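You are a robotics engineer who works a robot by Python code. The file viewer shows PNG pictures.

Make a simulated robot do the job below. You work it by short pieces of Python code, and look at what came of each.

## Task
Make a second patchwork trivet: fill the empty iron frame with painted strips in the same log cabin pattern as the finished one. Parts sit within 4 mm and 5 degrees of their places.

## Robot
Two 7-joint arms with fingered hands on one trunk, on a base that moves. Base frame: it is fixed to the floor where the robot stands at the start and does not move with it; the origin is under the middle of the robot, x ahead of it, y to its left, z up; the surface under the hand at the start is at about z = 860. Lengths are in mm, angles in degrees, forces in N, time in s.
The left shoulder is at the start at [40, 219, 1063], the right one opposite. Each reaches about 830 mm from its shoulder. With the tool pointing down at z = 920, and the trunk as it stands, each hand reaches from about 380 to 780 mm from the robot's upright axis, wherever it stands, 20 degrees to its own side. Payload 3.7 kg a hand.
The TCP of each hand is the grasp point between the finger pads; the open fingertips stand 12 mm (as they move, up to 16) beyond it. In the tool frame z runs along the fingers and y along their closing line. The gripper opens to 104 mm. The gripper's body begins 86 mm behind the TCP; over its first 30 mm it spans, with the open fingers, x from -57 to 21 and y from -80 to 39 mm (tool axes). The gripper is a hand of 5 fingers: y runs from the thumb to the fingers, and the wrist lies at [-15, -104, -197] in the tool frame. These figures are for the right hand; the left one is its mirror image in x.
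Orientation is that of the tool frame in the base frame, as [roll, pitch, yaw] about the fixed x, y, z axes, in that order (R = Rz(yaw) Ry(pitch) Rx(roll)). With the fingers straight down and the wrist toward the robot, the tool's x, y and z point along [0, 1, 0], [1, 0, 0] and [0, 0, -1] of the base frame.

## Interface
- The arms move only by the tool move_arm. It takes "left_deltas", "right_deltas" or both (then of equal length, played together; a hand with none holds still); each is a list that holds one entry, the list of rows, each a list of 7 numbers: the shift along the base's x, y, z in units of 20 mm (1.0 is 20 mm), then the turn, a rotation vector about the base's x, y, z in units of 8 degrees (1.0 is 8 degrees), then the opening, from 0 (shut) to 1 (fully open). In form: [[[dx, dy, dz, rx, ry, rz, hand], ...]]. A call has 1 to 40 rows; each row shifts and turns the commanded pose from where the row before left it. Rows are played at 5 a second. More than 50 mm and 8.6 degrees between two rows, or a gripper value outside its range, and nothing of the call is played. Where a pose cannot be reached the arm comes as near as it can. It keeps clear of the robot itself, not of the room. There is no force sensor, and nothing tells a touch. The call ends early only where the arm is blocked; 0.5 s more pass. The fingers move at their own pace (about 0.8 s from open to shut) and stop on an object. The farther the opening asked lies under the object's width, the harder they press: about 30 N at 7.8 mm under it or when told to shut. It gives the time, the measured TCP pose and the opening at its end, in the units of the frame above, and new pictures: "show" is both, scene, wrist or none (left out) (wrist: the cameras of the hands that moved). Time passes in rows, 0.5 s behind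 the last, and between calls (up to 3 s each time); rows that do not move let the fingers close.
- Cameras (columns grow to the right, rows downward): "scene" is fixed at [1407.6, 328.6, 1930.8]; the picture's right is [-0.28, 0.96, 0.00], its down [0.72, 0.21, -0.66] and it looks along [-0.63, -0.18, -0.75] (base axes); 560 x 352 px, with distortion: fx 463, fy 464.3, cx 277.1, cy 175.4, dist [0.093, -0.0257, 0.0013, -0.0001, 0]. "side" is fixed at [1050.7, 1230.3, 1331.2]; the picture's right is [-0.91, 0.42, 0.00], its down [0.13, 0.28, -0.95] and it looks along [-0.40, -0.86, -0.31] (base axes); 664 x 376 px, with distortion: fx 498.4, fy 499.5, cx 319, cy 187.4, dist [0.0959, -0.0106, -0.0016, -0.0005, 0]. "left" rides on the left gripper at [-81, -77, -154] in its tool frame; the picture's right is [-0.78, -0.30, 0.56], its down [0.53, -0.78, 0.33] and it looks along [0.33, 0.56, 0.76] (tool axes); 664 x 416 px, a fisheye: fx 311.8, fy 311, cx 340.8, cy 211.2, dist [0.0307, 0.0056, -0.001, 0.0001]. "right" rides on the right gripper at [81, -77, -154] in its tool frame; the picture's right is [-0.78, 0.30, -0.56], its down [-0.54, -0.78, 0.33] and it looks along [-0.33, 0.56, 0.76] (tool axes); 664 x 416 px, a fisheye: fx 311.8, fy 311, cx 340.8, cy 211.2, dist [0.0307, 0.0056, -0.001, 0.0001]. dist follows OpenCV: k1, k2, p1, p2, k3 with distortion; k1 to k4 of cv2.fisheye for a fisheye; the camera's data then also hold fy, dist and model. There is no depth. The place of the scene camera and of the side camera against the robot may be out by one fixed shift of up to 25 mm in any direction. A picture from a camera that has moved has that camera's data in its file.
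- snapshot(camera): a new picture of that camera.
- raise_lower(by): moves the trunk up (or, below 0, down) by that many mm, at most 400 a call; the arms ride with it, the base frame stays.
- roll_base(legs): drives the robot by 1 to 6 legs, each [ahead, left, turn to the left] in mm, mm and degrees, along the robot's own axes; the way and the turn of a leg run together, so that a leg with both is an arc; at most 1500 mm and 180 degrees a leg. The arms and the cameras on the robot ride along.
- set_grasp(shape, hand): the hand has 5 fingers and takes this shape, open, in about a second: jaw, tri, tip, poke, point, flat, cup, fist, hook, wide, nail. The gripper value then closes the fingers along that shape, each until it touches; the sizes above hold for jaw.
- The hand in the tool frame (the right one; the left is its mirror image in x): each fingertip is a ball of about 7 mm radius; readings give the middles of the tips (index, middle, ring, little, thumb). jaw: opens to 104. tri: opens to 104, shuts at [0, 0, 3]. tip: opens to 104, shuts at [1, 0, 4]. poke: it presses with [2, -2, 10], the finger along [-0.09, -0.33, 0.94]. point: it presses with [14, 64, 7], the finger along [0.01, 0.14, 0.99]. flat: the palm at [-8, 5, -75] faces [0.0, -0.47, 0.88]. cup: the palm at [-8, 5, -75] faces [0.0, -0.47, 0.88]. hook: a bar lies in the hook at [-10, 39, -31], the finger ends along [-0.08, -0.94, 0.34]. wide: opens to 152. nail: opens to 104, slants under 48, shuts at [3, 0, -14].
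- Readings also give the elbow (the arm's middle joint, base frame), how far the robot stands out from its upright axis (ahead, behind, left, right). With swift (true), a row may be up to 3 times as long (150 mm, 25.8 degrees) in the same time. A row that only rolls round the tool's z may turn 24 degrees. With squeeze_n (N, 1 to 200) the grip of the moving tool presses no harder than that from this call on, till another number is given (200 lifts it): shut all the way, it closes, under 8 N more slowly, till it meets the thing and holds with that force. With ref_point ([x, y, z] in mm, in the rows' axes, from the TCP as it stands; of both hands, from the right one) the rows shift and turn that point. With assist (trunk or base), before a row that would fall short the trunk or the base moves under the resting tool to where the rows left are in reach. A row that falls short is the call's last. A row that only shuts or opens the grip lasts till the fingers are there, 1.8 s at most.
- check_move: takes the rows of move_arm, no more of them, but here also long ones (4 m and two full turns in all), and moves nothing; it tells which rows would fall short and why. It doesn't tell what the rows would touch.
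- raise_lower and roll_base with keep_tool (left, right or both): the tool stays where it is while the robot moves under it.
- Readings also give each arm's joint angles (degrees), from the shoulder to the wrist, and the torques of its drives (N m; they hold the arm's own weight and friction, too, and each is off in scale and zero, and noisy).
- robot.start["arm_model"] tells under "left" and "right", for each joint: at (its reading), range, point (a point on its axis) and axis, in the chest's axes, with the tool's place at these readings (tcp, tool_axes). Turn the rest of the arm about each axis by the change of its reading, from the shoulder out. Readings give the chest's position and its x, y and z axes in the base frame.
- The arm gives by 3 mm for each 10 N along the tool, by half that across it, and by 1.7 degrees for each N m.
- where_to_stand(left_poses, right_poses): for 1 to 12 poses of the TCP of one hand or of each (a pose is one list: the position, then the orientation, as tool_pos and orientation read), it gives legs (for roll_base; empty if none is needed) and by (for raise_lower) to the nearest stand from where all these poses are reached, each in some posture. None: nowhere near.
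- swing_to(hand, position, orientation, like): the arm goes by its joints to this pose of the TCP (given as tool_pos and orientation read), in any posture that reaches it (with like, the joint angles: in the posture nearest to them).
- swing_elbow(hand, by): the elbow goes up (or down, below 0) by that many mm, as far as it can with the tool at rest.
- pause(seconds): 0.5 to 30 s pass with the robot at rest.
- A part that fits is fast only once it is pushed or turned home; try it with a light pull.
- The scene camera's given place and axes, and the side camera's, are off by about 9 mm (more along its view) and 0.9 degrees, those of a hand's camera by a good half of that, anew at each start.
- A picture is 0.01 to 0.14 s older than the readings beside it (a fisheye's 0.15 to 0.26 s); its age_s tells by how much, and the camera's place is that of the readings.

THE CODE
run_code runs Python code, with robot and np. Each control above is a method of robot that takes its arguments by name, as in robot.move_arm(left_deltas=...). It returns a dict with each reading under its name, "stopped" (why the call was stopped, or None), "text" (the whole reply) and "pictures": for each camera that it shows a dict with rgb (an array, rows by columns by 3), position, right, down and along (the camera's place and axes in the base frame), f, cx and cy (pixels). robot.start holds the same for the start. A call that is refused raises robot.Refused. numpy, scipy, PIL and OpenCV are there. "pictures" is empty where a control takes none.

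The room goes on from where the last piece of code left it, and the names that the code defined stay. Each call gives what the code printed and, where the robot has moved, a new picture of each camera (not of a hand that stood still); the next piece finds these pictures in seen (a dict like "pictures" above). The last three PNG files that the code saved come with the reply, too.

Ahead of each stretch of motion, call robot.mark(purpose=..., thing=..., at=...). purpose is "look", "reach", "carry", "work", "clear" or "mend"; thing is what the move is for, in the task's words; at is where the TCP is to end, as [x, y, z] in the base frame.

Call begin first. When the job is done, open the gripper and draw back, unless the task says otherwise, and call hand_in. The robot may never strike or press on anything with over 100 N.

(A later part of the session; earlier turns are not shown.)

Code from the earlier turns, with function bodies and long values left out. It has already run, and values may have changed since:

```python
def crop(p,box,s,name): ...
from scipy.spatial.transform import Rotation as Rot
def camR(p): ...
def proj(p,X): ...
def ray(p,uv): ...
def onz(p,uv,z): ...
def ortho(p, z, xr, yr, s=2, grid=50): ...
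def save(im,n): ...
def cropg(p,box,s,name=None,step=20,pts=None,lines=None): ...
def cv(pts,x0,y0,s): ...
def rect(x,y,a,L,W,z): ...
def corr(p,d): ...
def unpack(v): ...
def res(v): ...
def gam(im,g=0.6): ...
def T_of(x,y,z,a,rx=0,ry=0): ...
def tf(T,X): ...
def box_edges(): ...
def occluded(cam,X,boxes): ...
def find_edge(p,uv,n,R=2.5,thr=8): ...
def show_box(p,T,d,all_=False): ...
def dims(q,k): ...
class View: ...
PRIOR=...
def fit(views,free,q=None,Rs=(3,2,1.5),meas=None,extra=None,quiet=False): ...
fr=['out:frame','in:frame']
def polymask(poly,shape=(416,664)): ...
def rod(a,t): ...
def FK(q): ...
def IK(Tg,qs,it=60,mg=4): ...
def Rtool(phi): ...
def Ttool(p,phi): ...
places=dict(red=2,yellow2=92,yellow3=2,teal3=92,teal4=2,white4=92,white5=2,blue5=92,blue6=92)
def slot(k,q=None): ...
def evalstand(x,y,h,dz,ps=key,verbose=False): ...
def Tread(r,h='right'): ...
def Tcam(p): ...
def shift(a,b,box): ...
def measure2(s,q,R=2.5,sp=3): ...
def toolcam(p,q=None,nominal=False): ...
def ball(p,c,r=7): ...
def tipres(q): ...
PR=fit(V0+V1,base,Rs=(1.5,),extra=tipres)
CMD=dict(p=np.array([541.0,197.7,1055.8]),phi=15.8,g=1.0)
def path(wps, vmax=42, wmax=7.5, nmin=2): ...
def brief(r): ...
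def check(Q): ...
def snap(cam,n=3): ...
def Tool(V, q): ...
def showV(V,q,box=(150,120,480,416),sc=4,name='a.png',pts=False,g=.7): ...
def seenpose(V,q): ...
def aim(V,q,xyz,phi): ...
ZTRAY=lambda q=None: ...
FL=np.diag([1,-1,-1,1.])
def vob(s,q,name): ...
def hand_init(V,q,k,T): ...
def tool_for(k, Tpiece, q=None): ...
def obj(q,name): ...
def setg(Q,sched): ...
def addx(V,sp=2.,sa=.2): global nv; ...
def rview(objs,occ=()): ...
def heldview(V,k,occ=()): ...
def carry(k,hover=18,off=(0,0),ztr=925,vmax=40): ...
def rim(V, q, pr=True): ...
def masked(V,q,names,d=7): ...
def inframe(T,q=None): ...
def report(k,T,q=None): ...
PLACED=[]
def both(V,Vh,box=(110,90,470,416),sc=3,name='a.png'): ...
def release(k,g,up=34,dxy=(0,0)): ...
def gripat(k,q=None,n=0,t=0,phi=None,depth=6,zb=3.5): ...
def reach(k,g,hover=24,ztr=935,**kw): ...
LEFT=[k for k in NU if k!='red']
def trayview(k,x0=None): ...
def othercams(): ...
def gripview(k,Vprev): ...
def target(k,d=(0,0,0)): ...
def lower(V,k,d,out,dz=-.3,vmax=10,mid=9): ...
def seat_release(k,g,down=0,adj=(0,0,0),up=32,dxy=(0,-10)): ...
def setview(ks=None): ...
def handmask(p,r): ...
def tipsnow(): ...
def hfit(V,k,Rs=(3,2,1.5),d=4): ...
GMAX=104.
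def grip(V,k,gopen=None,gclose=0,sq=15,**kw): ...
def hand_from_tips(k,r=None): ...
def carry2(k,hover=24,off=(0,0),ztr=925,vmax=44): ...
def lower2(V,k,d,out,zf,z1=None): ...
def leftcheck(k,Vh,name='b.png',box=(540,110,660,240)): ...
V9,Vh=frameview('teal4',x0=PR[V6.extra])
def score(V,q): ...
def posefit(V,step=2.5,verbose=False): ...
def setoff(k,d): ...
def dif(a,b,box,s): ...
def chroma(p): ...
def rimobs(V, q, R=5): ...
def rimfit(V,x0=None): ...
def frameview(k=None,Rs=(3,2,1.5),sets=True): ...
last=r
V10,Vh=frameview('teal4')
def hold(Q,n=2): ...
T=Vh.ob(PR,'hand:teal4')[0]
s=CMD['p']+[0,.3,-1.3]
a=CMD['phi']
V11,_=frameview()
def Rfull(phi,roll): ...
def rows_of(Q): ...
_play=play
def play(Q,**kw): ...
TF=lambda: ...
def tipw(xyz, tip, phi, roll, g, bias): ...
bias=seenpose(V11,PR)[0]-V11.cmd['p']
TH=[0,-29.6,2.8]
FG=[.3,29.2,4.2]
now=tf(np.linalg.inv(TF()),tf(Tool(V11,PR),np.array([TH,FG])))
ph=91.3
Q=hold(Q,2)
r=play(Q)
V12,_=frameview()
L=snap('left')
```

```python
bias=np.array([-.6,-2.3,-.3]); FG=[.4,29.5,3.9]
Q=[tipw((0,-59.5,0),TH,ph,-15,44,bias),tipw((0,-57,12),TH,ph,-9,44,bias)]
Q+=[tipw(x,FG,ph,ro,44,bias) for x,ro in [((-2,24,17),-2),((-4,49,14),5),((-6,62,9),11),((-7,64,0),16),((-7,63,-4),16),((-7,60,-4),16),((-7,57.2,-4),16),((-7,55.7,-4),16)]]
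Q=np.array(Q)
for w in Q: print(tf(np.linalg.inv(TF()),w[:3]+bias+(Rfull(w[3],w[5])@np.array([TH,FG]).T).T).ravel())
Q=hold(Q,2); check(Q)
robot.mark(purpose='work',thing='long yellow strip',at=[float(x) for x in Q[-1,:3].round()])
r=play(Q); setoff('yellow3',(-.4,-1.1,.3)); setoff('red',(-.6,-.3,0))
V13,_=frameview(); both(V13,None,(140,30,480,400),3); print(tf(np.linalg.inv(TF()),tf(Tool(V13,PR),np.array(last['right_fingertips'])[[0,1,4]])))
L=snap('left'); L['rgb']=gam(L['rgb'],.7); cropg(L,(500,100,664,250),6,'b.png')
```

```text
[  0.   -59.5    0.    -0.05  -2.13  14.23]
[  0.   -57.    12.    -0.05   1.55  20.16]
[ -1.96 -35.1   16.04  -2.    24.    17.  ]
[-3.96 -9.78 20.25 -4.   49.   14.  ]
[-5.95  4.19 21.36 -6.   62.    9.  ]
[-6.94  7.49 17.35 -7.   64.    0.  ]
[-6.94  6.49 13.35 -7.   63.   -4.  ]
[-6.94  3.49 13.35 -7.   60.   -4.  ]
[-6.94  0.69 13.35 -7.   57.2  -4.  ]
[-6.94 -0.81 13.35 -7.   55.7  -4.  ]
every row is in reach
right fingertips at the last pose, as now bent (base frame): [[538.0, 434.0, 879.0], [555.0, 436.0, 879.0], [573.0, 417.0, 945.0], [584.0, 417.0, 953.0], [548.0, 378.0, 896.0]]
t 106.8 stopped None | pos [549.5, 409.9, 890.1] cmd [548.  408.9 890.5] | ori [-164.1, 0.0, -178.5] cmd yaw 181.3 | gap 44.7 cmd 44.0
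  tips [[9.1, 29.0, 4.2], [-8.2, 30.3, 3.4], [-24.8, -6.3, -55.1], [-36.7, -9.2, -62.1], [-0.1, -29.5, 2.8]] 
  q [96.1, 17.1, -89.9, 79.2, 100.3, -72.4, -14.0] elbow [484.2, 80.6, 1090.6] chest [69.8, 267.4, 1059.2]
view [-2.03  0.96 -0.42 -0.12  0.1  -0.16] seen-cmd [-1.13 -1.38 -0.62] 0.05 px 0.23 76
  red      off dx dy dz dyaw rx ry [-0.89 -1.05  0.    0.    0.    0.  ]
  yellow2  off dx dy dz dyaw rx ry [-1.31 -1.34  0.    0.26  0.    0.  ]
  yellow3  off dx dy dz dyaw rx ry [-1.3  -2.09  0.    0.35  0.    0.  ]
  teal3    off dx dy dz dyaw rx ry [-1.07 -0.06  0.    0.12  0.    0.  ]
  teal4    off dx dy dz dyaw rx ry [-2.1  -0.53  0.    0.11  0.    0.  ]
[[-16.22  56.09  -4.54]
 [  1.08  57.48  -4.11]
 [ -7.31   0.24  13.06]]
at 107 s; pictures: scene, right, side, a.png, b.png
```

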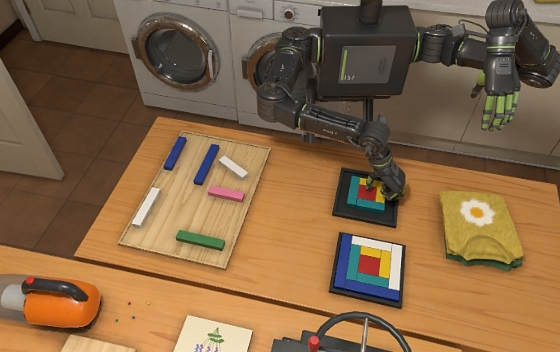

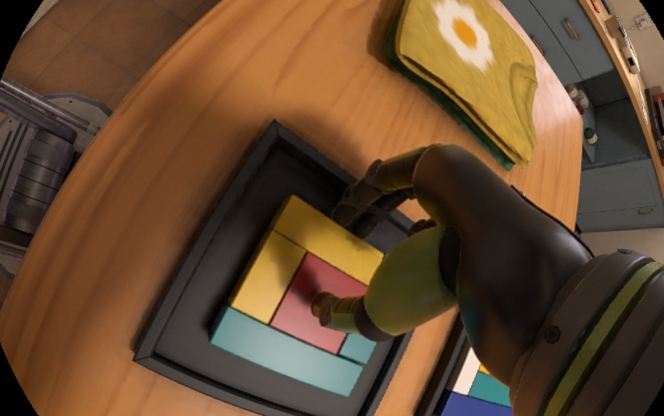

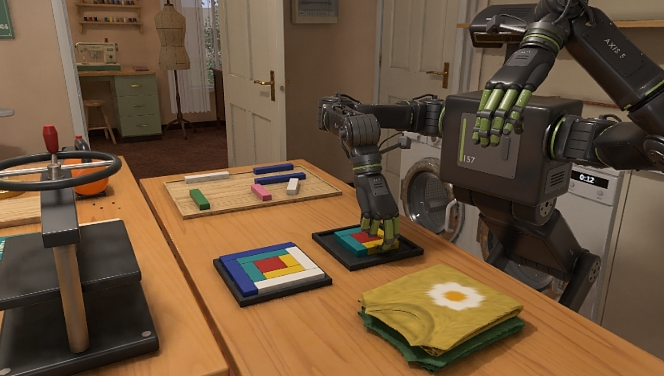

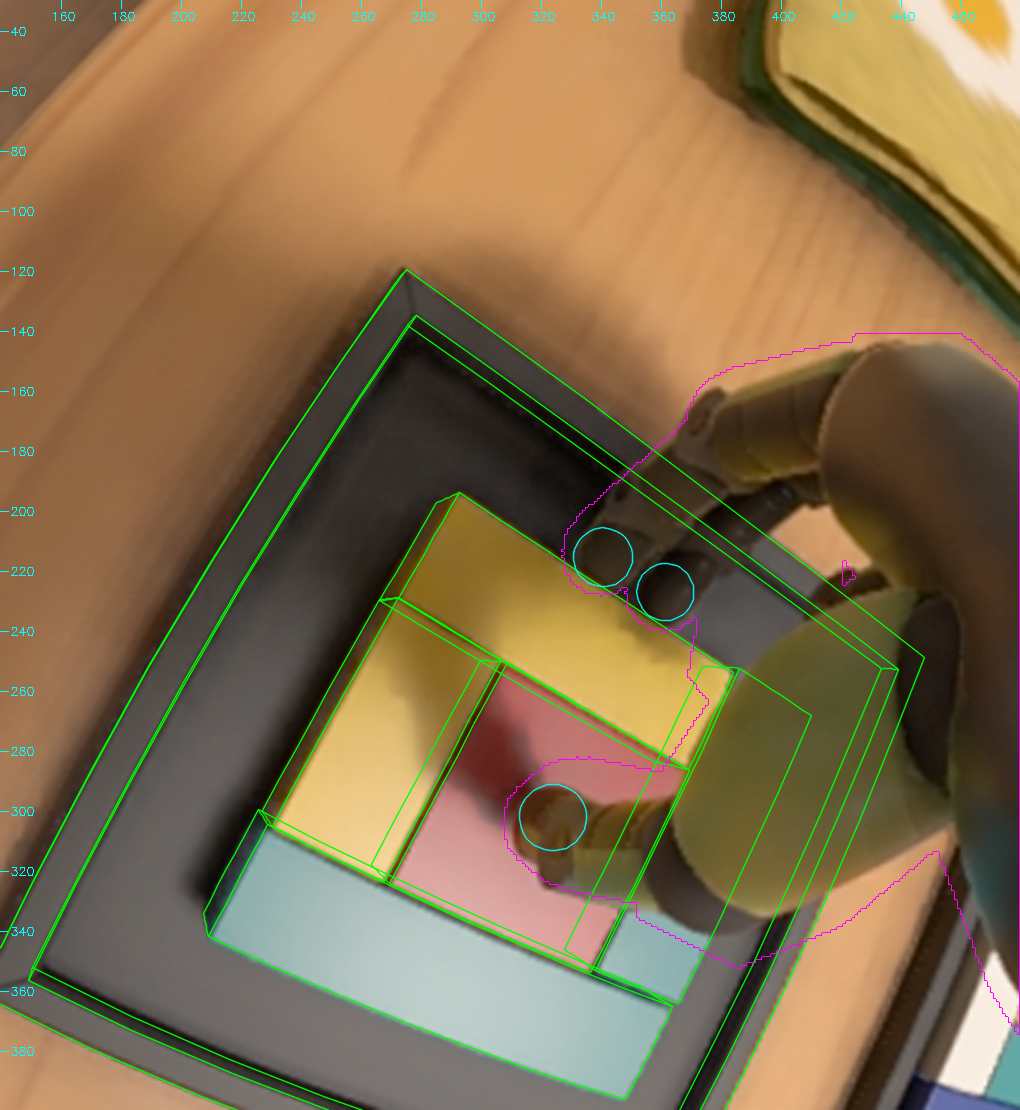

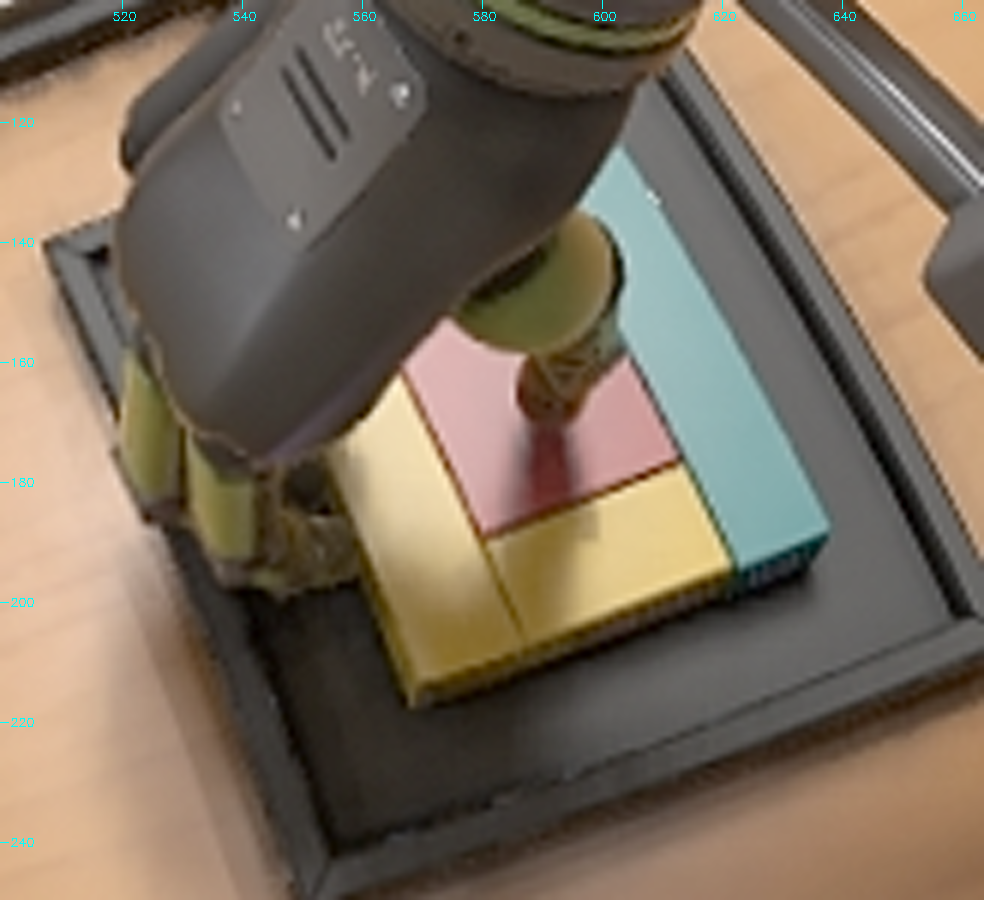

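```python
ROLL=-3.
def withroll(Q,r1,n=None):
    Q=np.array(Q,float); n=n or len(Q); f=np.clip((np.arange(len(Q))+1)/n,0,1)
    return np.c_[Q[:,:5],CMD['roll']+(r1-CMD['roll'])*f]
s=CMD['p']; a=CMD['phi']
robot.mark(purpose='clear',thing='long yellow strip',at=[548,408,915])
Q=np.array([[s[0],s[1]+2.5,s[2]+3,a,44,16],[s[0],s[1]+3,s[2]+14,a,44,13],[s[0],s[1]-1,s[2]+24,a,44,9]]); r=play(Q)
Q,p=reach('white4',44,hover=22,ztr=928,depth=5.3,zb=3.3); Q=hold(withroll(Q,ROLL,8),1); check(Q)
robot.mark(purpose='reach',thing='short white strip',at=[float(x) for x in p.round()])
r=play(Q)
V14=trayview('white4'); showV(V14,PR,(110,60,500,416),3)
W,q=othercams(); W.objs=fr+['set:'+s for s in PLACED]; W.draw(q,(495,85,664,265),5,'b.png',g=.7)
```

```text
t 107.9 stopped None | pos [548.0, 406.1, 915.9] cmd [548.  407.9 914.5] | ori [-171.0, 0.0, -178.5] cmd yaw 181.3 | gap 44.5 cmd 44.0
  tips [[8.1, 28.7, 4.1], [-8.2, 30.3, 3.4], [-24.8, -6.3, -55.1], [-36.7, -9.2, -62.1], [-0.1, -29.5, 2.8]] 
  q [95.8, 22.0, -86.8, 83.8, 101.5, -68.6, -14.3] elbow [483.2, 55.8, 1092.5] chest [70.6, 269.3, 1063.2]
every row is in reach
right fingertips at the last pose, as now bent (base frame): [[594.0, -31.0, 903.0], [588.0, -46.0, 903.0], [544.0, -43.0, 960.0], [537.0, -51.0, 967.0], [538.0, -11.0, 901.0]]
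t 113.0 stopped None | pos [564.2, -25.7, 904.8] cmd [564.7 -23.6 905. ] | ori [177.0, -0.1, 63.3] cmd yaw 63.3 | gap 44.7 cmd 44.0
  tips [[8.1, 28.7, 4.1], [-8.2, 30.3, 3.4], [-24.8, -6.3, -55.1], [-36.7, -9.2, -62.1], [-0.1, -29.5, 2.8]] 
  q [95.3, 87.4, -88.7, 130.4, 54.5, -91.0, 83.6] elbow [285.0, -224.8, 1070.9] chest [69.4, 268.6, 1066.3]
view [ 2.12  1.62  1.49  0.01 -0.16  0.02] seen-cmd [-1.31 -2.62 -0.44] -0.05 px 0.17 white4 [563.96 -23.89  63.18] [ 0.29  0.2  -0.13]
left camera [ 2.64 -0.15 -1.02  0.    0.04 -0.02] 0.19
  red      off dx dy dz dyaw rx ry [-1.73 -0.78  0.    0.12  0.    0.  ]
  yellow2  off dx dy dz dyaw rx ry [-1.05 -1.12  0.    0.49  0.    0.  ]
  yellow3  off dx dy dz dyaw rx ry [-1.05 -1.62  0.   -0.06  0.    0.  ]
  teal3    off dx dy dz dyaw rx ry [-1.26  0.13  0.    0.22  0.    0.  ]
  teal4    off dx dy dz dyaw rx ry [-1.89 -0.74  0.   -0.01  0.    0.  ]
at 113 s; pictures: scene, right, side, a.png, b.png
```

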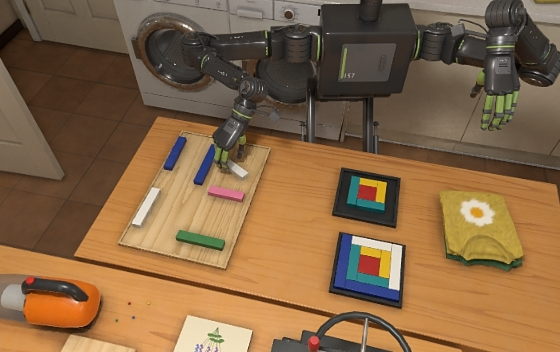

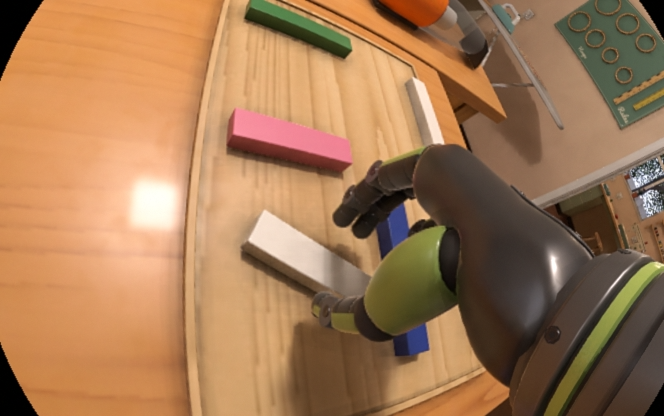

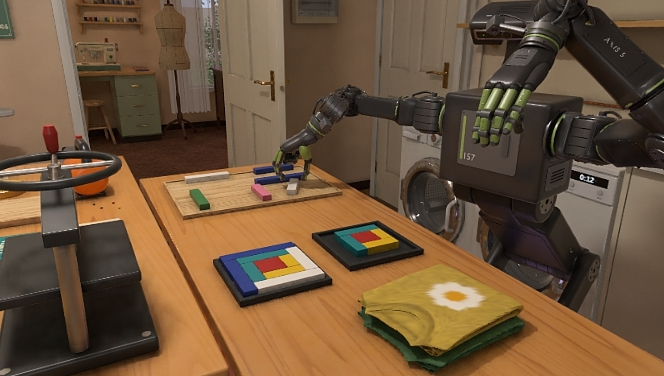

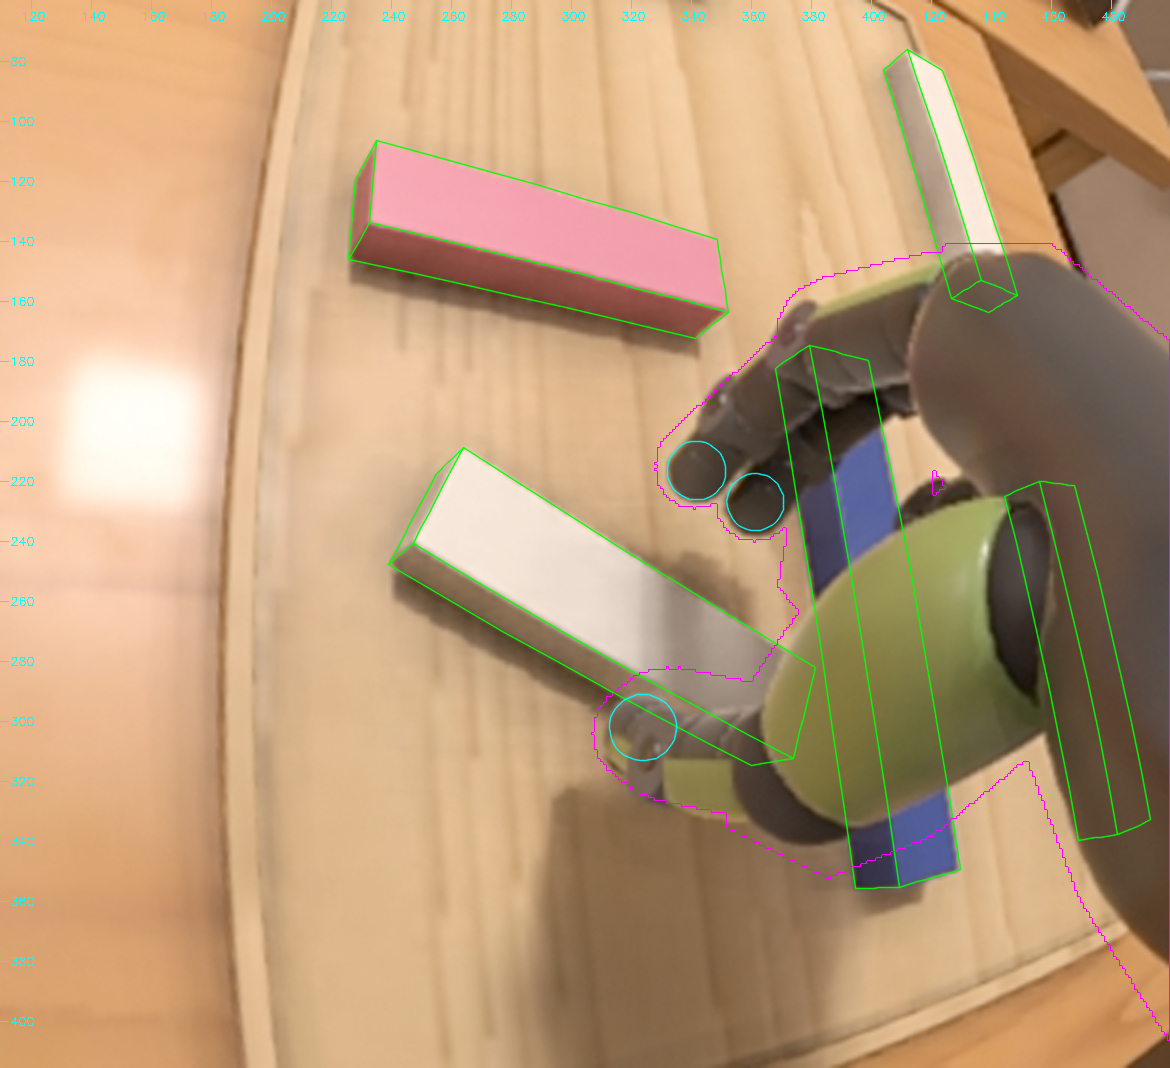

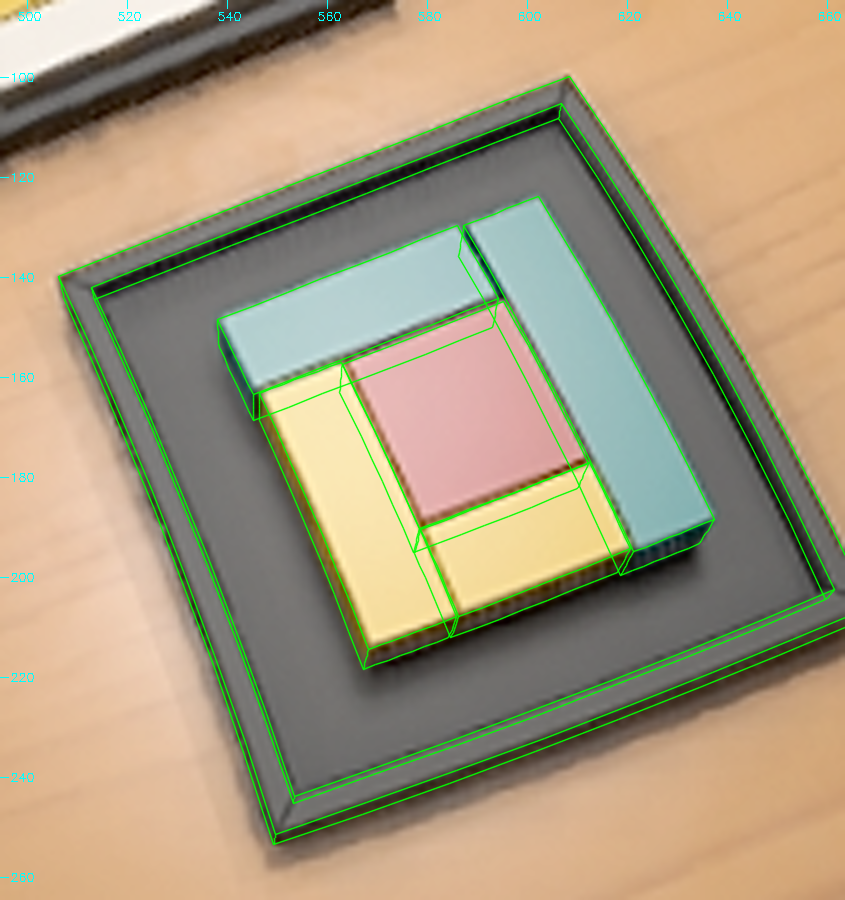

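```python
for k in PLACED: PR['set_'+k]=(PR['set_'+k]+q['set_'+k])/2
def grip(V,k,sq=14,**kw):
    p,a=gripat(k,**kw); tg=aim(V,PR,p,a); g=CMD['g']*GMAX
    assert np.linalg.norm(np.array(tg[:2])-CMD['p'][:2])<7 and abs(tg[3]-CMD['phi'])<4,tg
    Q=setg(path([(tg[0],tg[1],CMD['p'][2]-9,tg[3],0),(*tg,0)],vmax=14),[])
    Q=np.vstack([Q,[*tg,g],[*tg,0],[*tg,0]]); Q=withroll(Q,ROLL,1); print(Q[-1]); return play(Q,squeeze_n=sq)
def gripview(k,Vprev):
    V=rview(['tray:'+s for s in LEFT if s!=k],occ=['tray:'+k]); PR[V.extra]=PR[Vprev.extra].copy()
    q=fit([V],[V.extra],Rs=(4,2.5,1.5),quiet=True); PR.update(q)
    print('view',PR[V.extra],'seen-cmd',seenpose(V,q)[0]-V.cmd['p'],round(seenpose(V,q)[1]-V.cmd['phi'],2),'px',np.median(np.abs(V.res(q,True))).round(2))
    T=obj(PR,'tray:'+k)[0]
    if (np.linalg.inv(Tool(V,PR))@T)[0,0]<0: T=T@T_of(0,0,0,180)
    hand_init(V,PR,k,T); print('expected',PR['hand_'+k]); hand_from_tips(k); PRIOR['hand_'+k][1][:]=[2,1.5,.5,2,2,.6]
    Vh=hfit(V,k,Rs=(3,2,1.5)); return V,Vh
r=grip(V14,'white4',t=1.3,depth=5.4,zb=3.3)
V15,Vh=gripview('white4',V14); showV(Vh,PR,(230,170,410,330),6,pts=True); print(Vh.ob(PR,'hand:white4')[0])
```

```text
[566.43 -21.85 883.37 -26.77   0.    -3.  ]
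t 115.7 stopped None | pos [566.3, -22.6, 883.8] cmd [566.4 -21.9 883.4] | ori [177.0, -0.1, 63.3] cmd yaw 63.2 | gap 20.4 cmd 0.0
  tips [[8.0, 17.3, 2.9], [-7.3, 17.2, 3.6], [-24.6, -7.1, -58.6], [-36.1, -8.5, -65.0], [1.3, -18.3, 2.8]] 
  q [92.4, 86.9, -90.4, 130.3, 51.4, -88.5, 85.9] elbow [289.8, -225.4, 1065.2] chest [69.4, 268.6, 1066.3]
view [ 2.02  0.8   0.45  0.02 -0.04  0.01] seen-cmd [-0.37 -1.63  0.16] 0.02 px 0.2
expected [-1.3   1.62  1.59 -0.07  2.98  0.15]
hand_white4 [-1.15  1.12  1.46 -1.85  3.04  0.3 ] +- [0.13 0.26 0.44 0.29 0.53 0.39]
median px [('right', 52, 0.11)]
[[  0.48  -0.88   0.   564.48]
 [  0.88   0.48   0.   -23.98]
 [ -0.     0.     1.   884.93]
 [  0.     0.     0.     1.  ]]
at 116 s; pictures: scene, right, side, a.png
```

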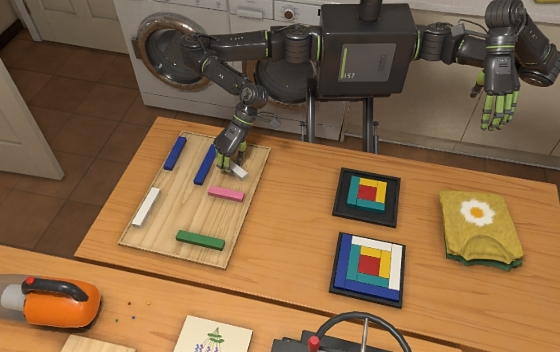

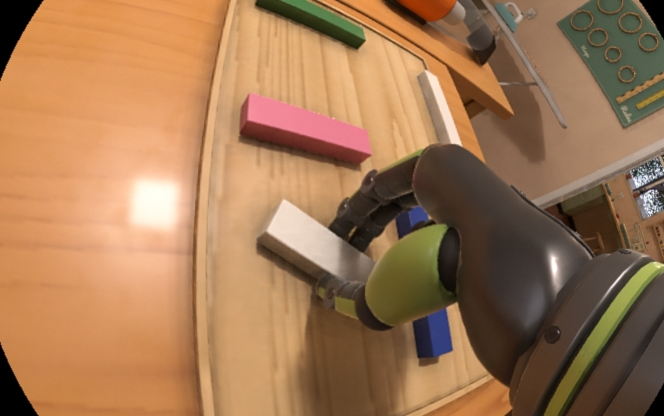

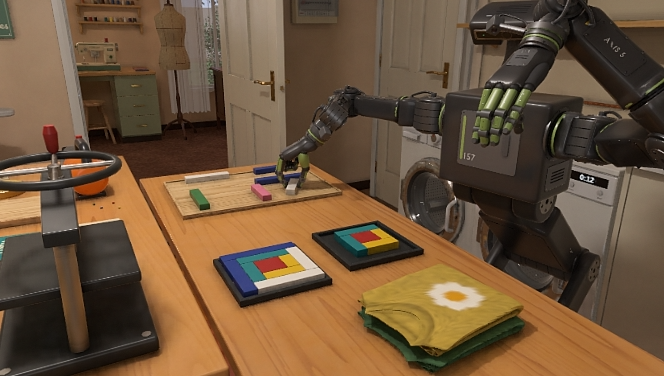

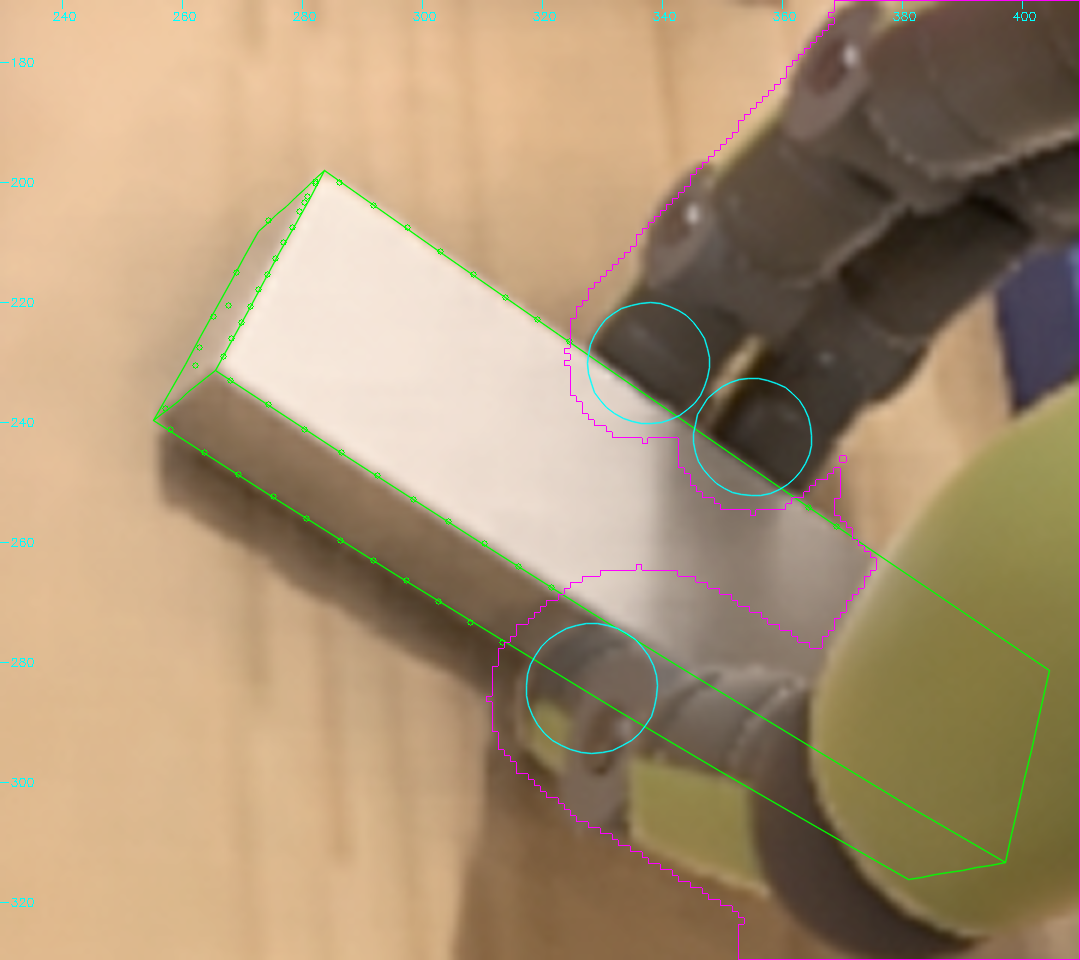

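```python
def tool_for(k,Tpiece,q=None):
    h=(q or PR)['hand_'+k]; a=np.degrees(np.arctan2(Tpiece[1,0],Tpiece[0,0])); phi=a-h[3]-90
    phi=places[k]+((phi-places[k]+90)%180-90)
    return Tpiece[:3,3]-(Rfull(phi,ROLL)@FL[:3,:3])@h[:3],phi
def liftcheck(k,Vprev,name='a.png'):
    p,_=tool_for(k,slot(k)); robot.mark(purpose='carry',thing=THING[k],at=[float(x) for x in p.round()])
    s=CMD['p']; Q=hold(np.array([[s[0],s[1],s[2]+dz,CMD['phi'],0,ROLL] for dz in (3,9,14,16)]),3); r=play(Q)
    h0=PR['hand_'+k].copy(); PRIOR['hand_'+k][1][:]=[2,1.5,.8,2,3,1.2]
    V=rview([]); PR[V.extra]=PR[Vprev.extra].copy(); Vh=hfit(V,k); showV(Vh,PR,(210,150,410,330),5,name,pts=True); print('change',PR['hand_'+k]-h0); return V,Vh
THING=dict(white4='short white strip',white5='long white strip',blue5='short blue strip',blue6='long blue strip')
V16,Vh=liftcheck('white4',V15)
```

```text
t 117.5 stopped None | pos [566.3, -22.9, 899.1] cmd [566.4 -21.9 899.4] | ori [177.0, -0.1, 63.3] cmd yaw 63.2 | gap 20.2 cmd 0.0
  tips [[9.0, 17.6, 3.0], [-7.3, 17.2, 3.6], [-25.5, -4.7, -65.8], [-37.0, -4.9, -71.2], [-0.1, -18.2, 3.1]] 
  q [93.9, 86.8, -88.5, 130.1, 53.7, -90.5, 84.3] elbow [288.9, -224.1, 1066.6] chest [69.4, 268.6, 1066.3]
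hand_white4 [-1.11  1.27  1.6  -1.81  3.19 -0.59] +- [0.15 0.34 0.61 0.38 0.6  0.57]
median px [('right', 50, 0.13)]
change [ 0.04  0.15  0.14  0.04  0.16 -0.89]
at 118 s; pictures: scene, right, side, a.png
```

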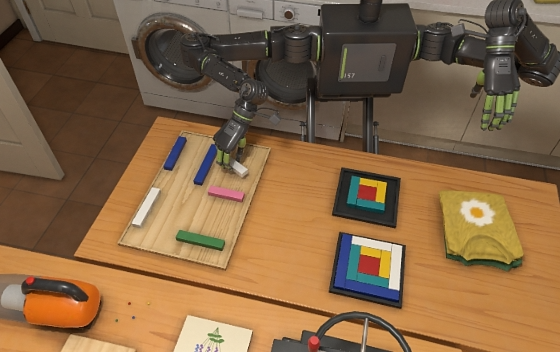

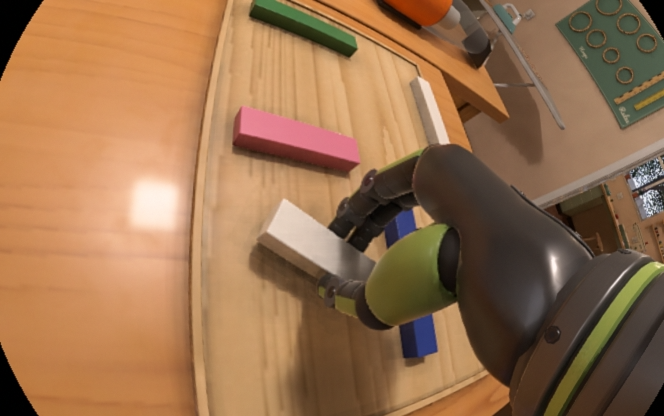

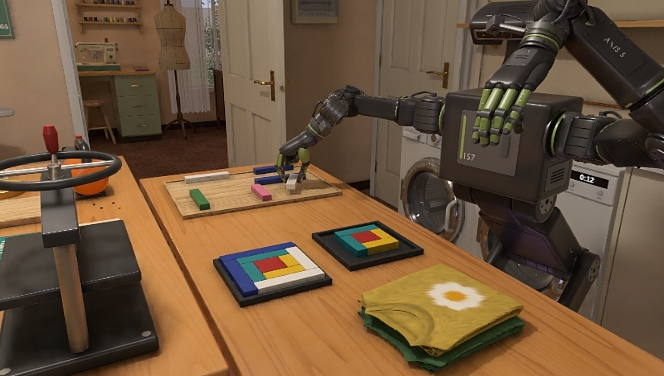

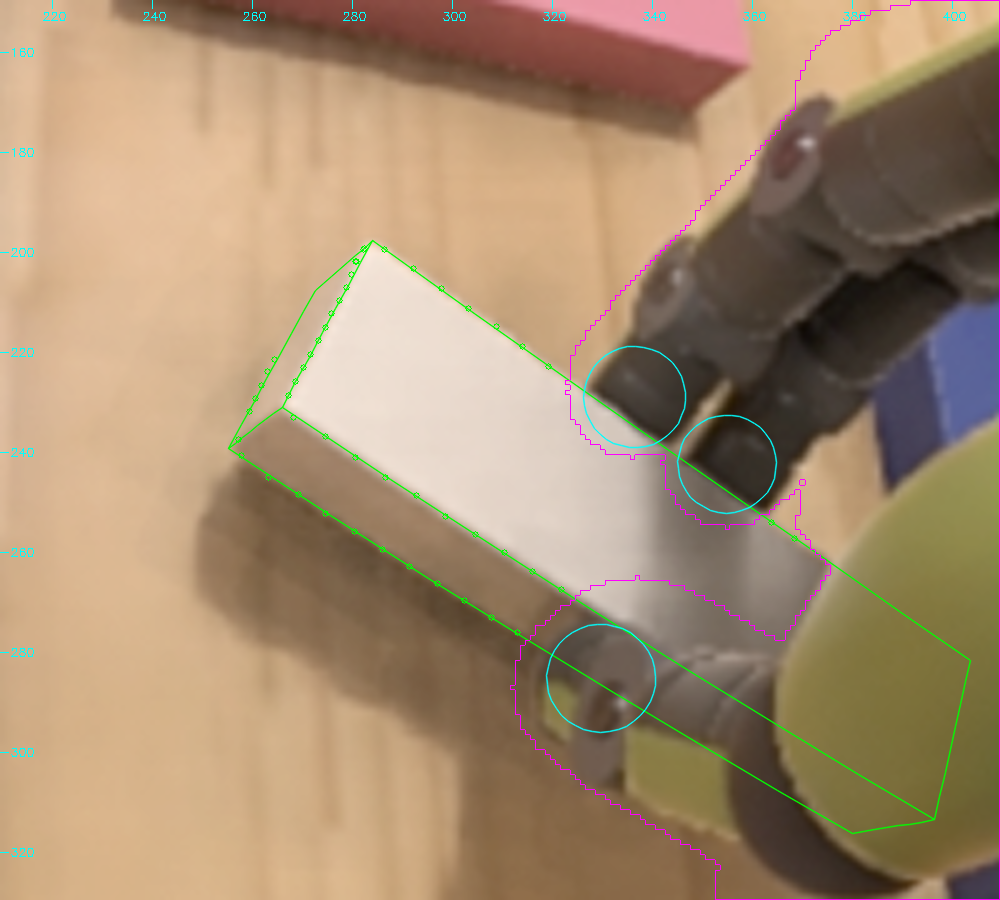

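```python
LEFT.remove('white4'); BIAS=np.array([.7,2.4,.3])
Q,p=carry2('white4',hover=22,off=(-4,0),ztr=920,vmax=42); Q=hold(withroll(Q,ROLL),1); check(Q)
r=play(Q); h0=PR['hand_white4'].copy()
V17,Vh=frameview('white4'); both(V17,Vh,(110,30,520,416)); print(PR['hand_white4']-h0); leftcheck('white4',Vh,box=(540,150,660,260))
```

```text
every row is in reach
right fingertips at the last pose, as now bent (base frame): [[505.0, 389.0, 901.0], [506.0, 372.0, 900.0], [481.0, 353.0, 969.0], [482.0, 341.0, 974.0], [470.0, 378.0, 899.0]]
t 121.1 stopped None | pos [487.7, 378.2, 904.3] cmd [488.6 380.1 903.1] | ori [177.2, 0.0, 93.4] cmd yaw 93.5 | gap 19.8 cmd 0.0
  tips [[9.1, 16.6, 3.8], [-10.0, 15.6, 3.7], [-25.5, -4.7, -65.8], [-37.0, -4.9, -71.2], [-0.1, -18.2, 3.1]] 
  q [99.6, 16.4, -93.8, 116.7, 60.6, -99.9, 110.4] elbow [482.4, 83.7, 1116.8] chest [70.0, 268.2, 1066.9]
view [ 1.05  1.09  1.35  0.09 -0.14 -0.  ] seen-cmd [ 0.15 -3.48 -0.82] 0.01 px 0.23 124
  red      off dx dy dz dyaw rx ry [-1.26 -1.84  0.    0.24  0.    0.  ]
  yellow2  off dx dy dz dyaw rx ry [-0.98 -1.76  0.    0.27  0.    0.  ]
  yellow3  off dx dy dz dyaw rx ry [-0.98 -2.86  0.   -0.06  0.    0.  ]
  teal3    off dx dy dz dyaw rx ry [-0.39 -1.13  0.    0.32  0.    0.  ]
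  teal4    off dx dy dz dyaw rx ry [-2.   -0.64  0.    0.05  0.    0.  ]
hand_white4 [-1.06  0.63  1.22 -1.24  5.64 -0.93] +- [0.15 0.34 0.61 0.31 0.57 0.43]
median px [('right', 57, 0.17)]
  white4   off dx dy dz dyaw rx ry [-2.52 -0.92 21.13  0.64  2.74 -1.18]
[ 0.05 -0.64 -0.39  0.57  2.44 -0.34]
at 121 s; pictures: scene, right, side, a.png, b.png
```

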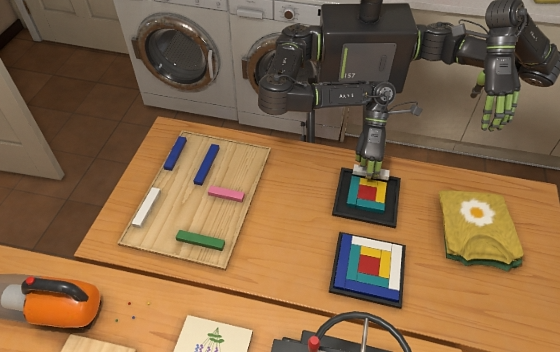

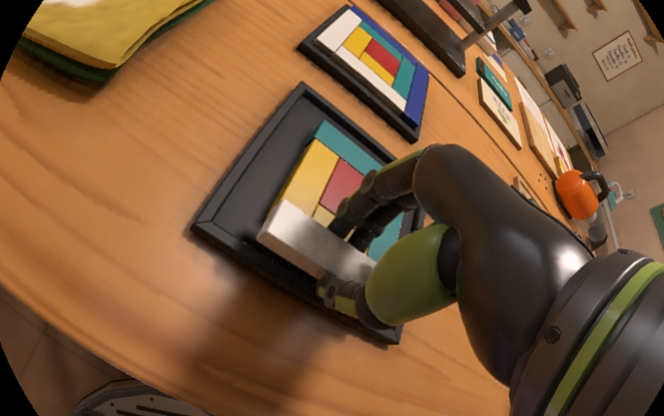

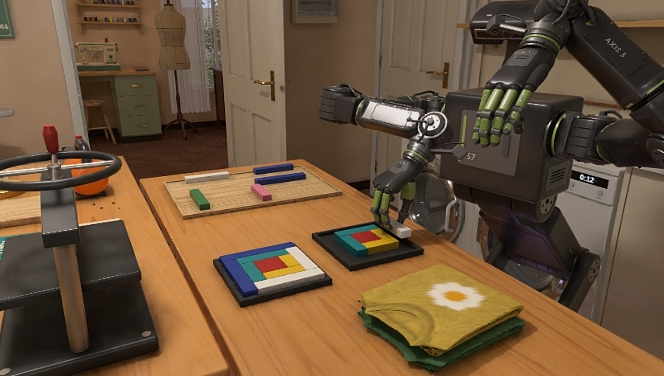

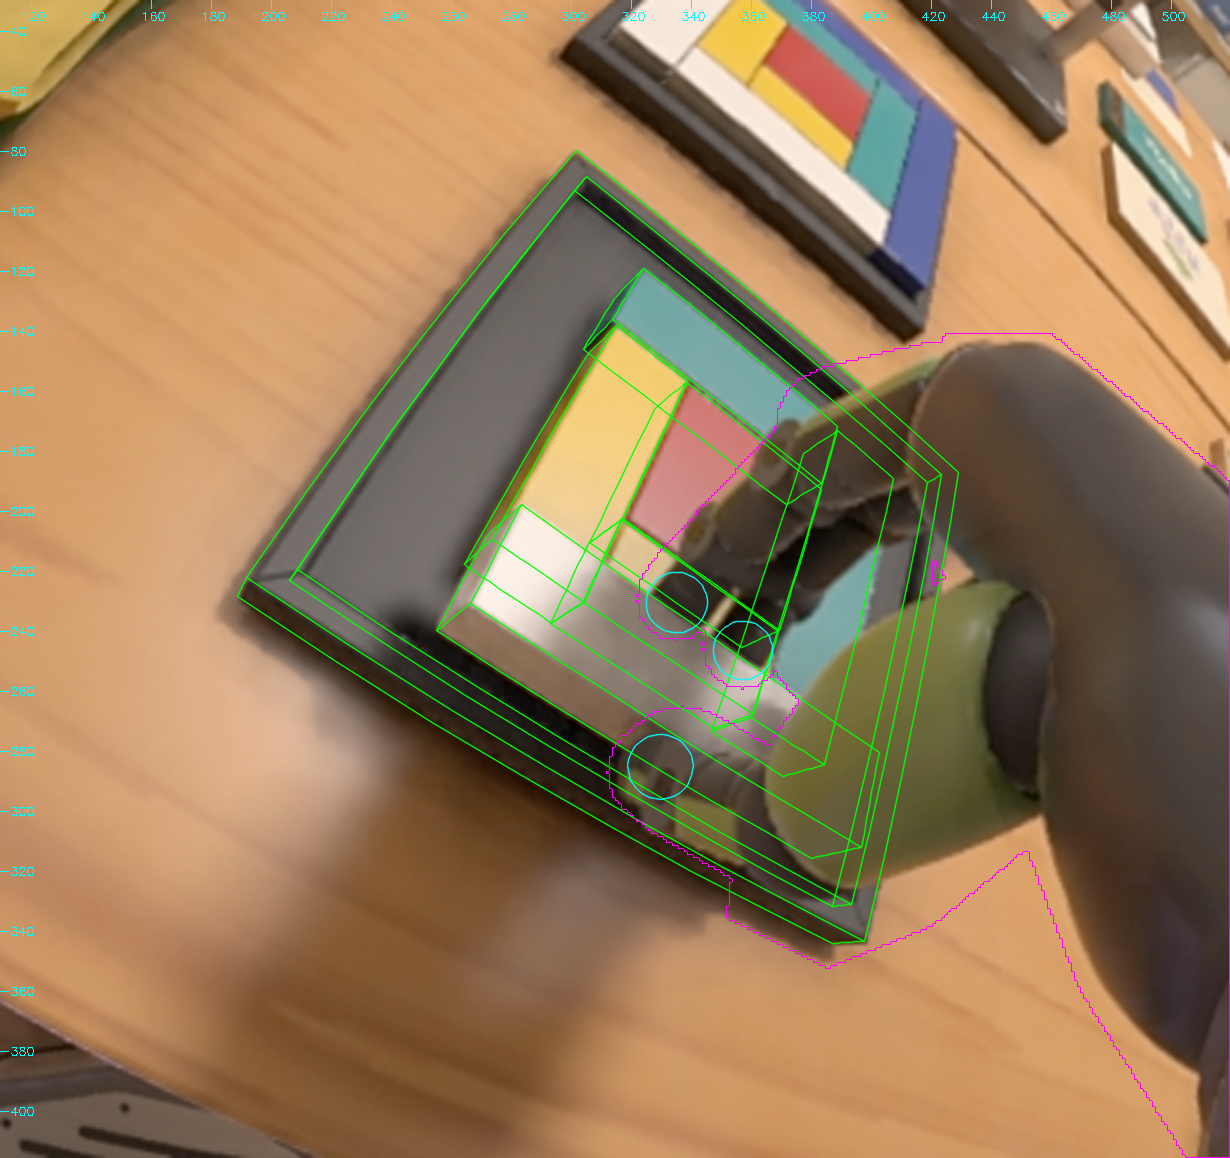

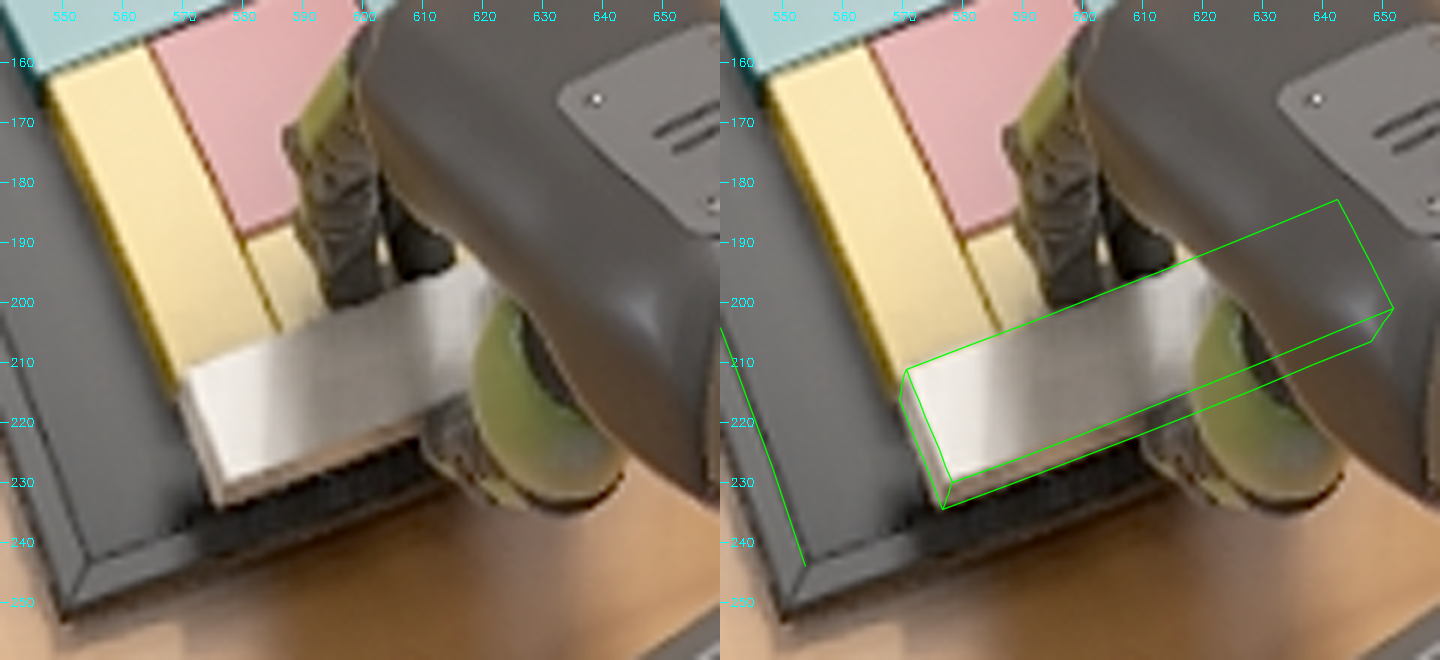

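```python
PR['hand_white4'][:]=[-1.1,1.1,1.5,-1.6,3.3,-.4]; report('white4',Vh.ob(PR,'hand:white4')[0])
def lower2(V,k,d,out,zf):
    p,phi=tool_for(k,target(k,d)); tg=aim(V,PR,p+[0,0,zf],phi); o=np.array([out[0],out[1],0.]); t3=np.array(tg[:3]); s=CMD['p']
    assert np.linalg.norm(t3[:2]-s[:2])<9 and abs(tg[3]-CMD['phi'])<4,tg
    a=t3+o; g=CMD['g']*GMAX
    Q=np.array([[*x,tg[3],g,ROLL] for x in (s+(a-s)*np.array([.7,.7,.3]),s+(a-s)*np.array([1,1,.78]),a,t3+o*.6,t3+o*.2,t3)])
    print(Q); return play(hold(Q,2))
r=lower2(V17,'white4',(1.2,-1.3,0),(-4.3,0),12.2)
for k,d in dict(red=(-.4,-1,0),yellow2=(.3,-1.2,.2),yellow3=(.3,-1.9,0),teal3=(-.4,-.2,.2),teal4=(.3,-.6,0)).items(): setoff(k,d)
V18,Vh=frameview('white4'); both(V18,Vh,(150,50,480,380),3); leftcheck('white4',Vh,box=(535,130,660,260))
```

```text
white4   off dx dy dz dyaw rx ry [-3.   -0.98 21.39  0.25  0.4  -0.66]
[[488.57 379.96 900.32   3.23   0.    -3.  ]
 [488.55 379.89 895.91   3.23   0.    -3.  ]
 [488.55 379.89 893.89   3.23   0.    -3.  ]
 [490.27 379.89 893.89   3.23   0.    -3.  ]
 [491.99 379.89 893.89   3.23   0.    -3.  ]
 [492.85 379.89 893.89   3.23   0.    -3.  ]]
t 122.8 stopped None | pos [493.1, 378.4, 894.2] cmd [492.8 379.9 893.9] | ori [177.2, 0.0, 93.4] cmd yaw 93.2 | gap 19.7 cmd 0.0
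  tips [[9.1, 16.6, 3.8], [-10.0, 15.6, 3.7], [-25.5, -4.7, -65.8], [-37.0, -4.9, -71.2], [-0.1, -18.2, 3.1]] 
  q [98.6, 16.6, -94.7, 116.2, 59.2, -99.1, 110.2] elbow [481.7, 84.6, 1114.1] chest [70.0, 268.2, 1066.9]
view [ 2.95  1.97  0.41  0.12 -0.06  0.01] seen-cmd [-0.59 -4.59 -0.81] 0.18 px 0.24 118
  red      off dx dy dz dyaw rx ry [ 0.64 -1.68  0.    0.11  0.    0.  ]
  yellow2  off dx dy dz dyaw rx ry [-0.76 -1.54  0.    0.35  0.    0.  ]
  yellow3  off dx dy dz dyaw rx ry [-0.62 -2.6   0.   -0.11  0.    0.  ]
  teal3    off dx dy dz dyaw rx ry [-0.52 -1.26  0.    0.28  0.    0.  ]
  teal4    off dx dy dz dyaw rx ry [ 0.3 -0.6  0.   0.   0.   0. ]
hand_white4 [-0.95  0.85  1.47 -1.23  4.96 -0.76] +- [0.16 0.34 0.61 0.37 0.62 0.58]
median px [('right', 54, 0.15)]
  white4   off dx dy dz dyaw rx ry [ 0.68 -2.25 12.18  0.58  2.   -0.96]
at 123 s; pictures: scene, right, side, a.png, b.png
```

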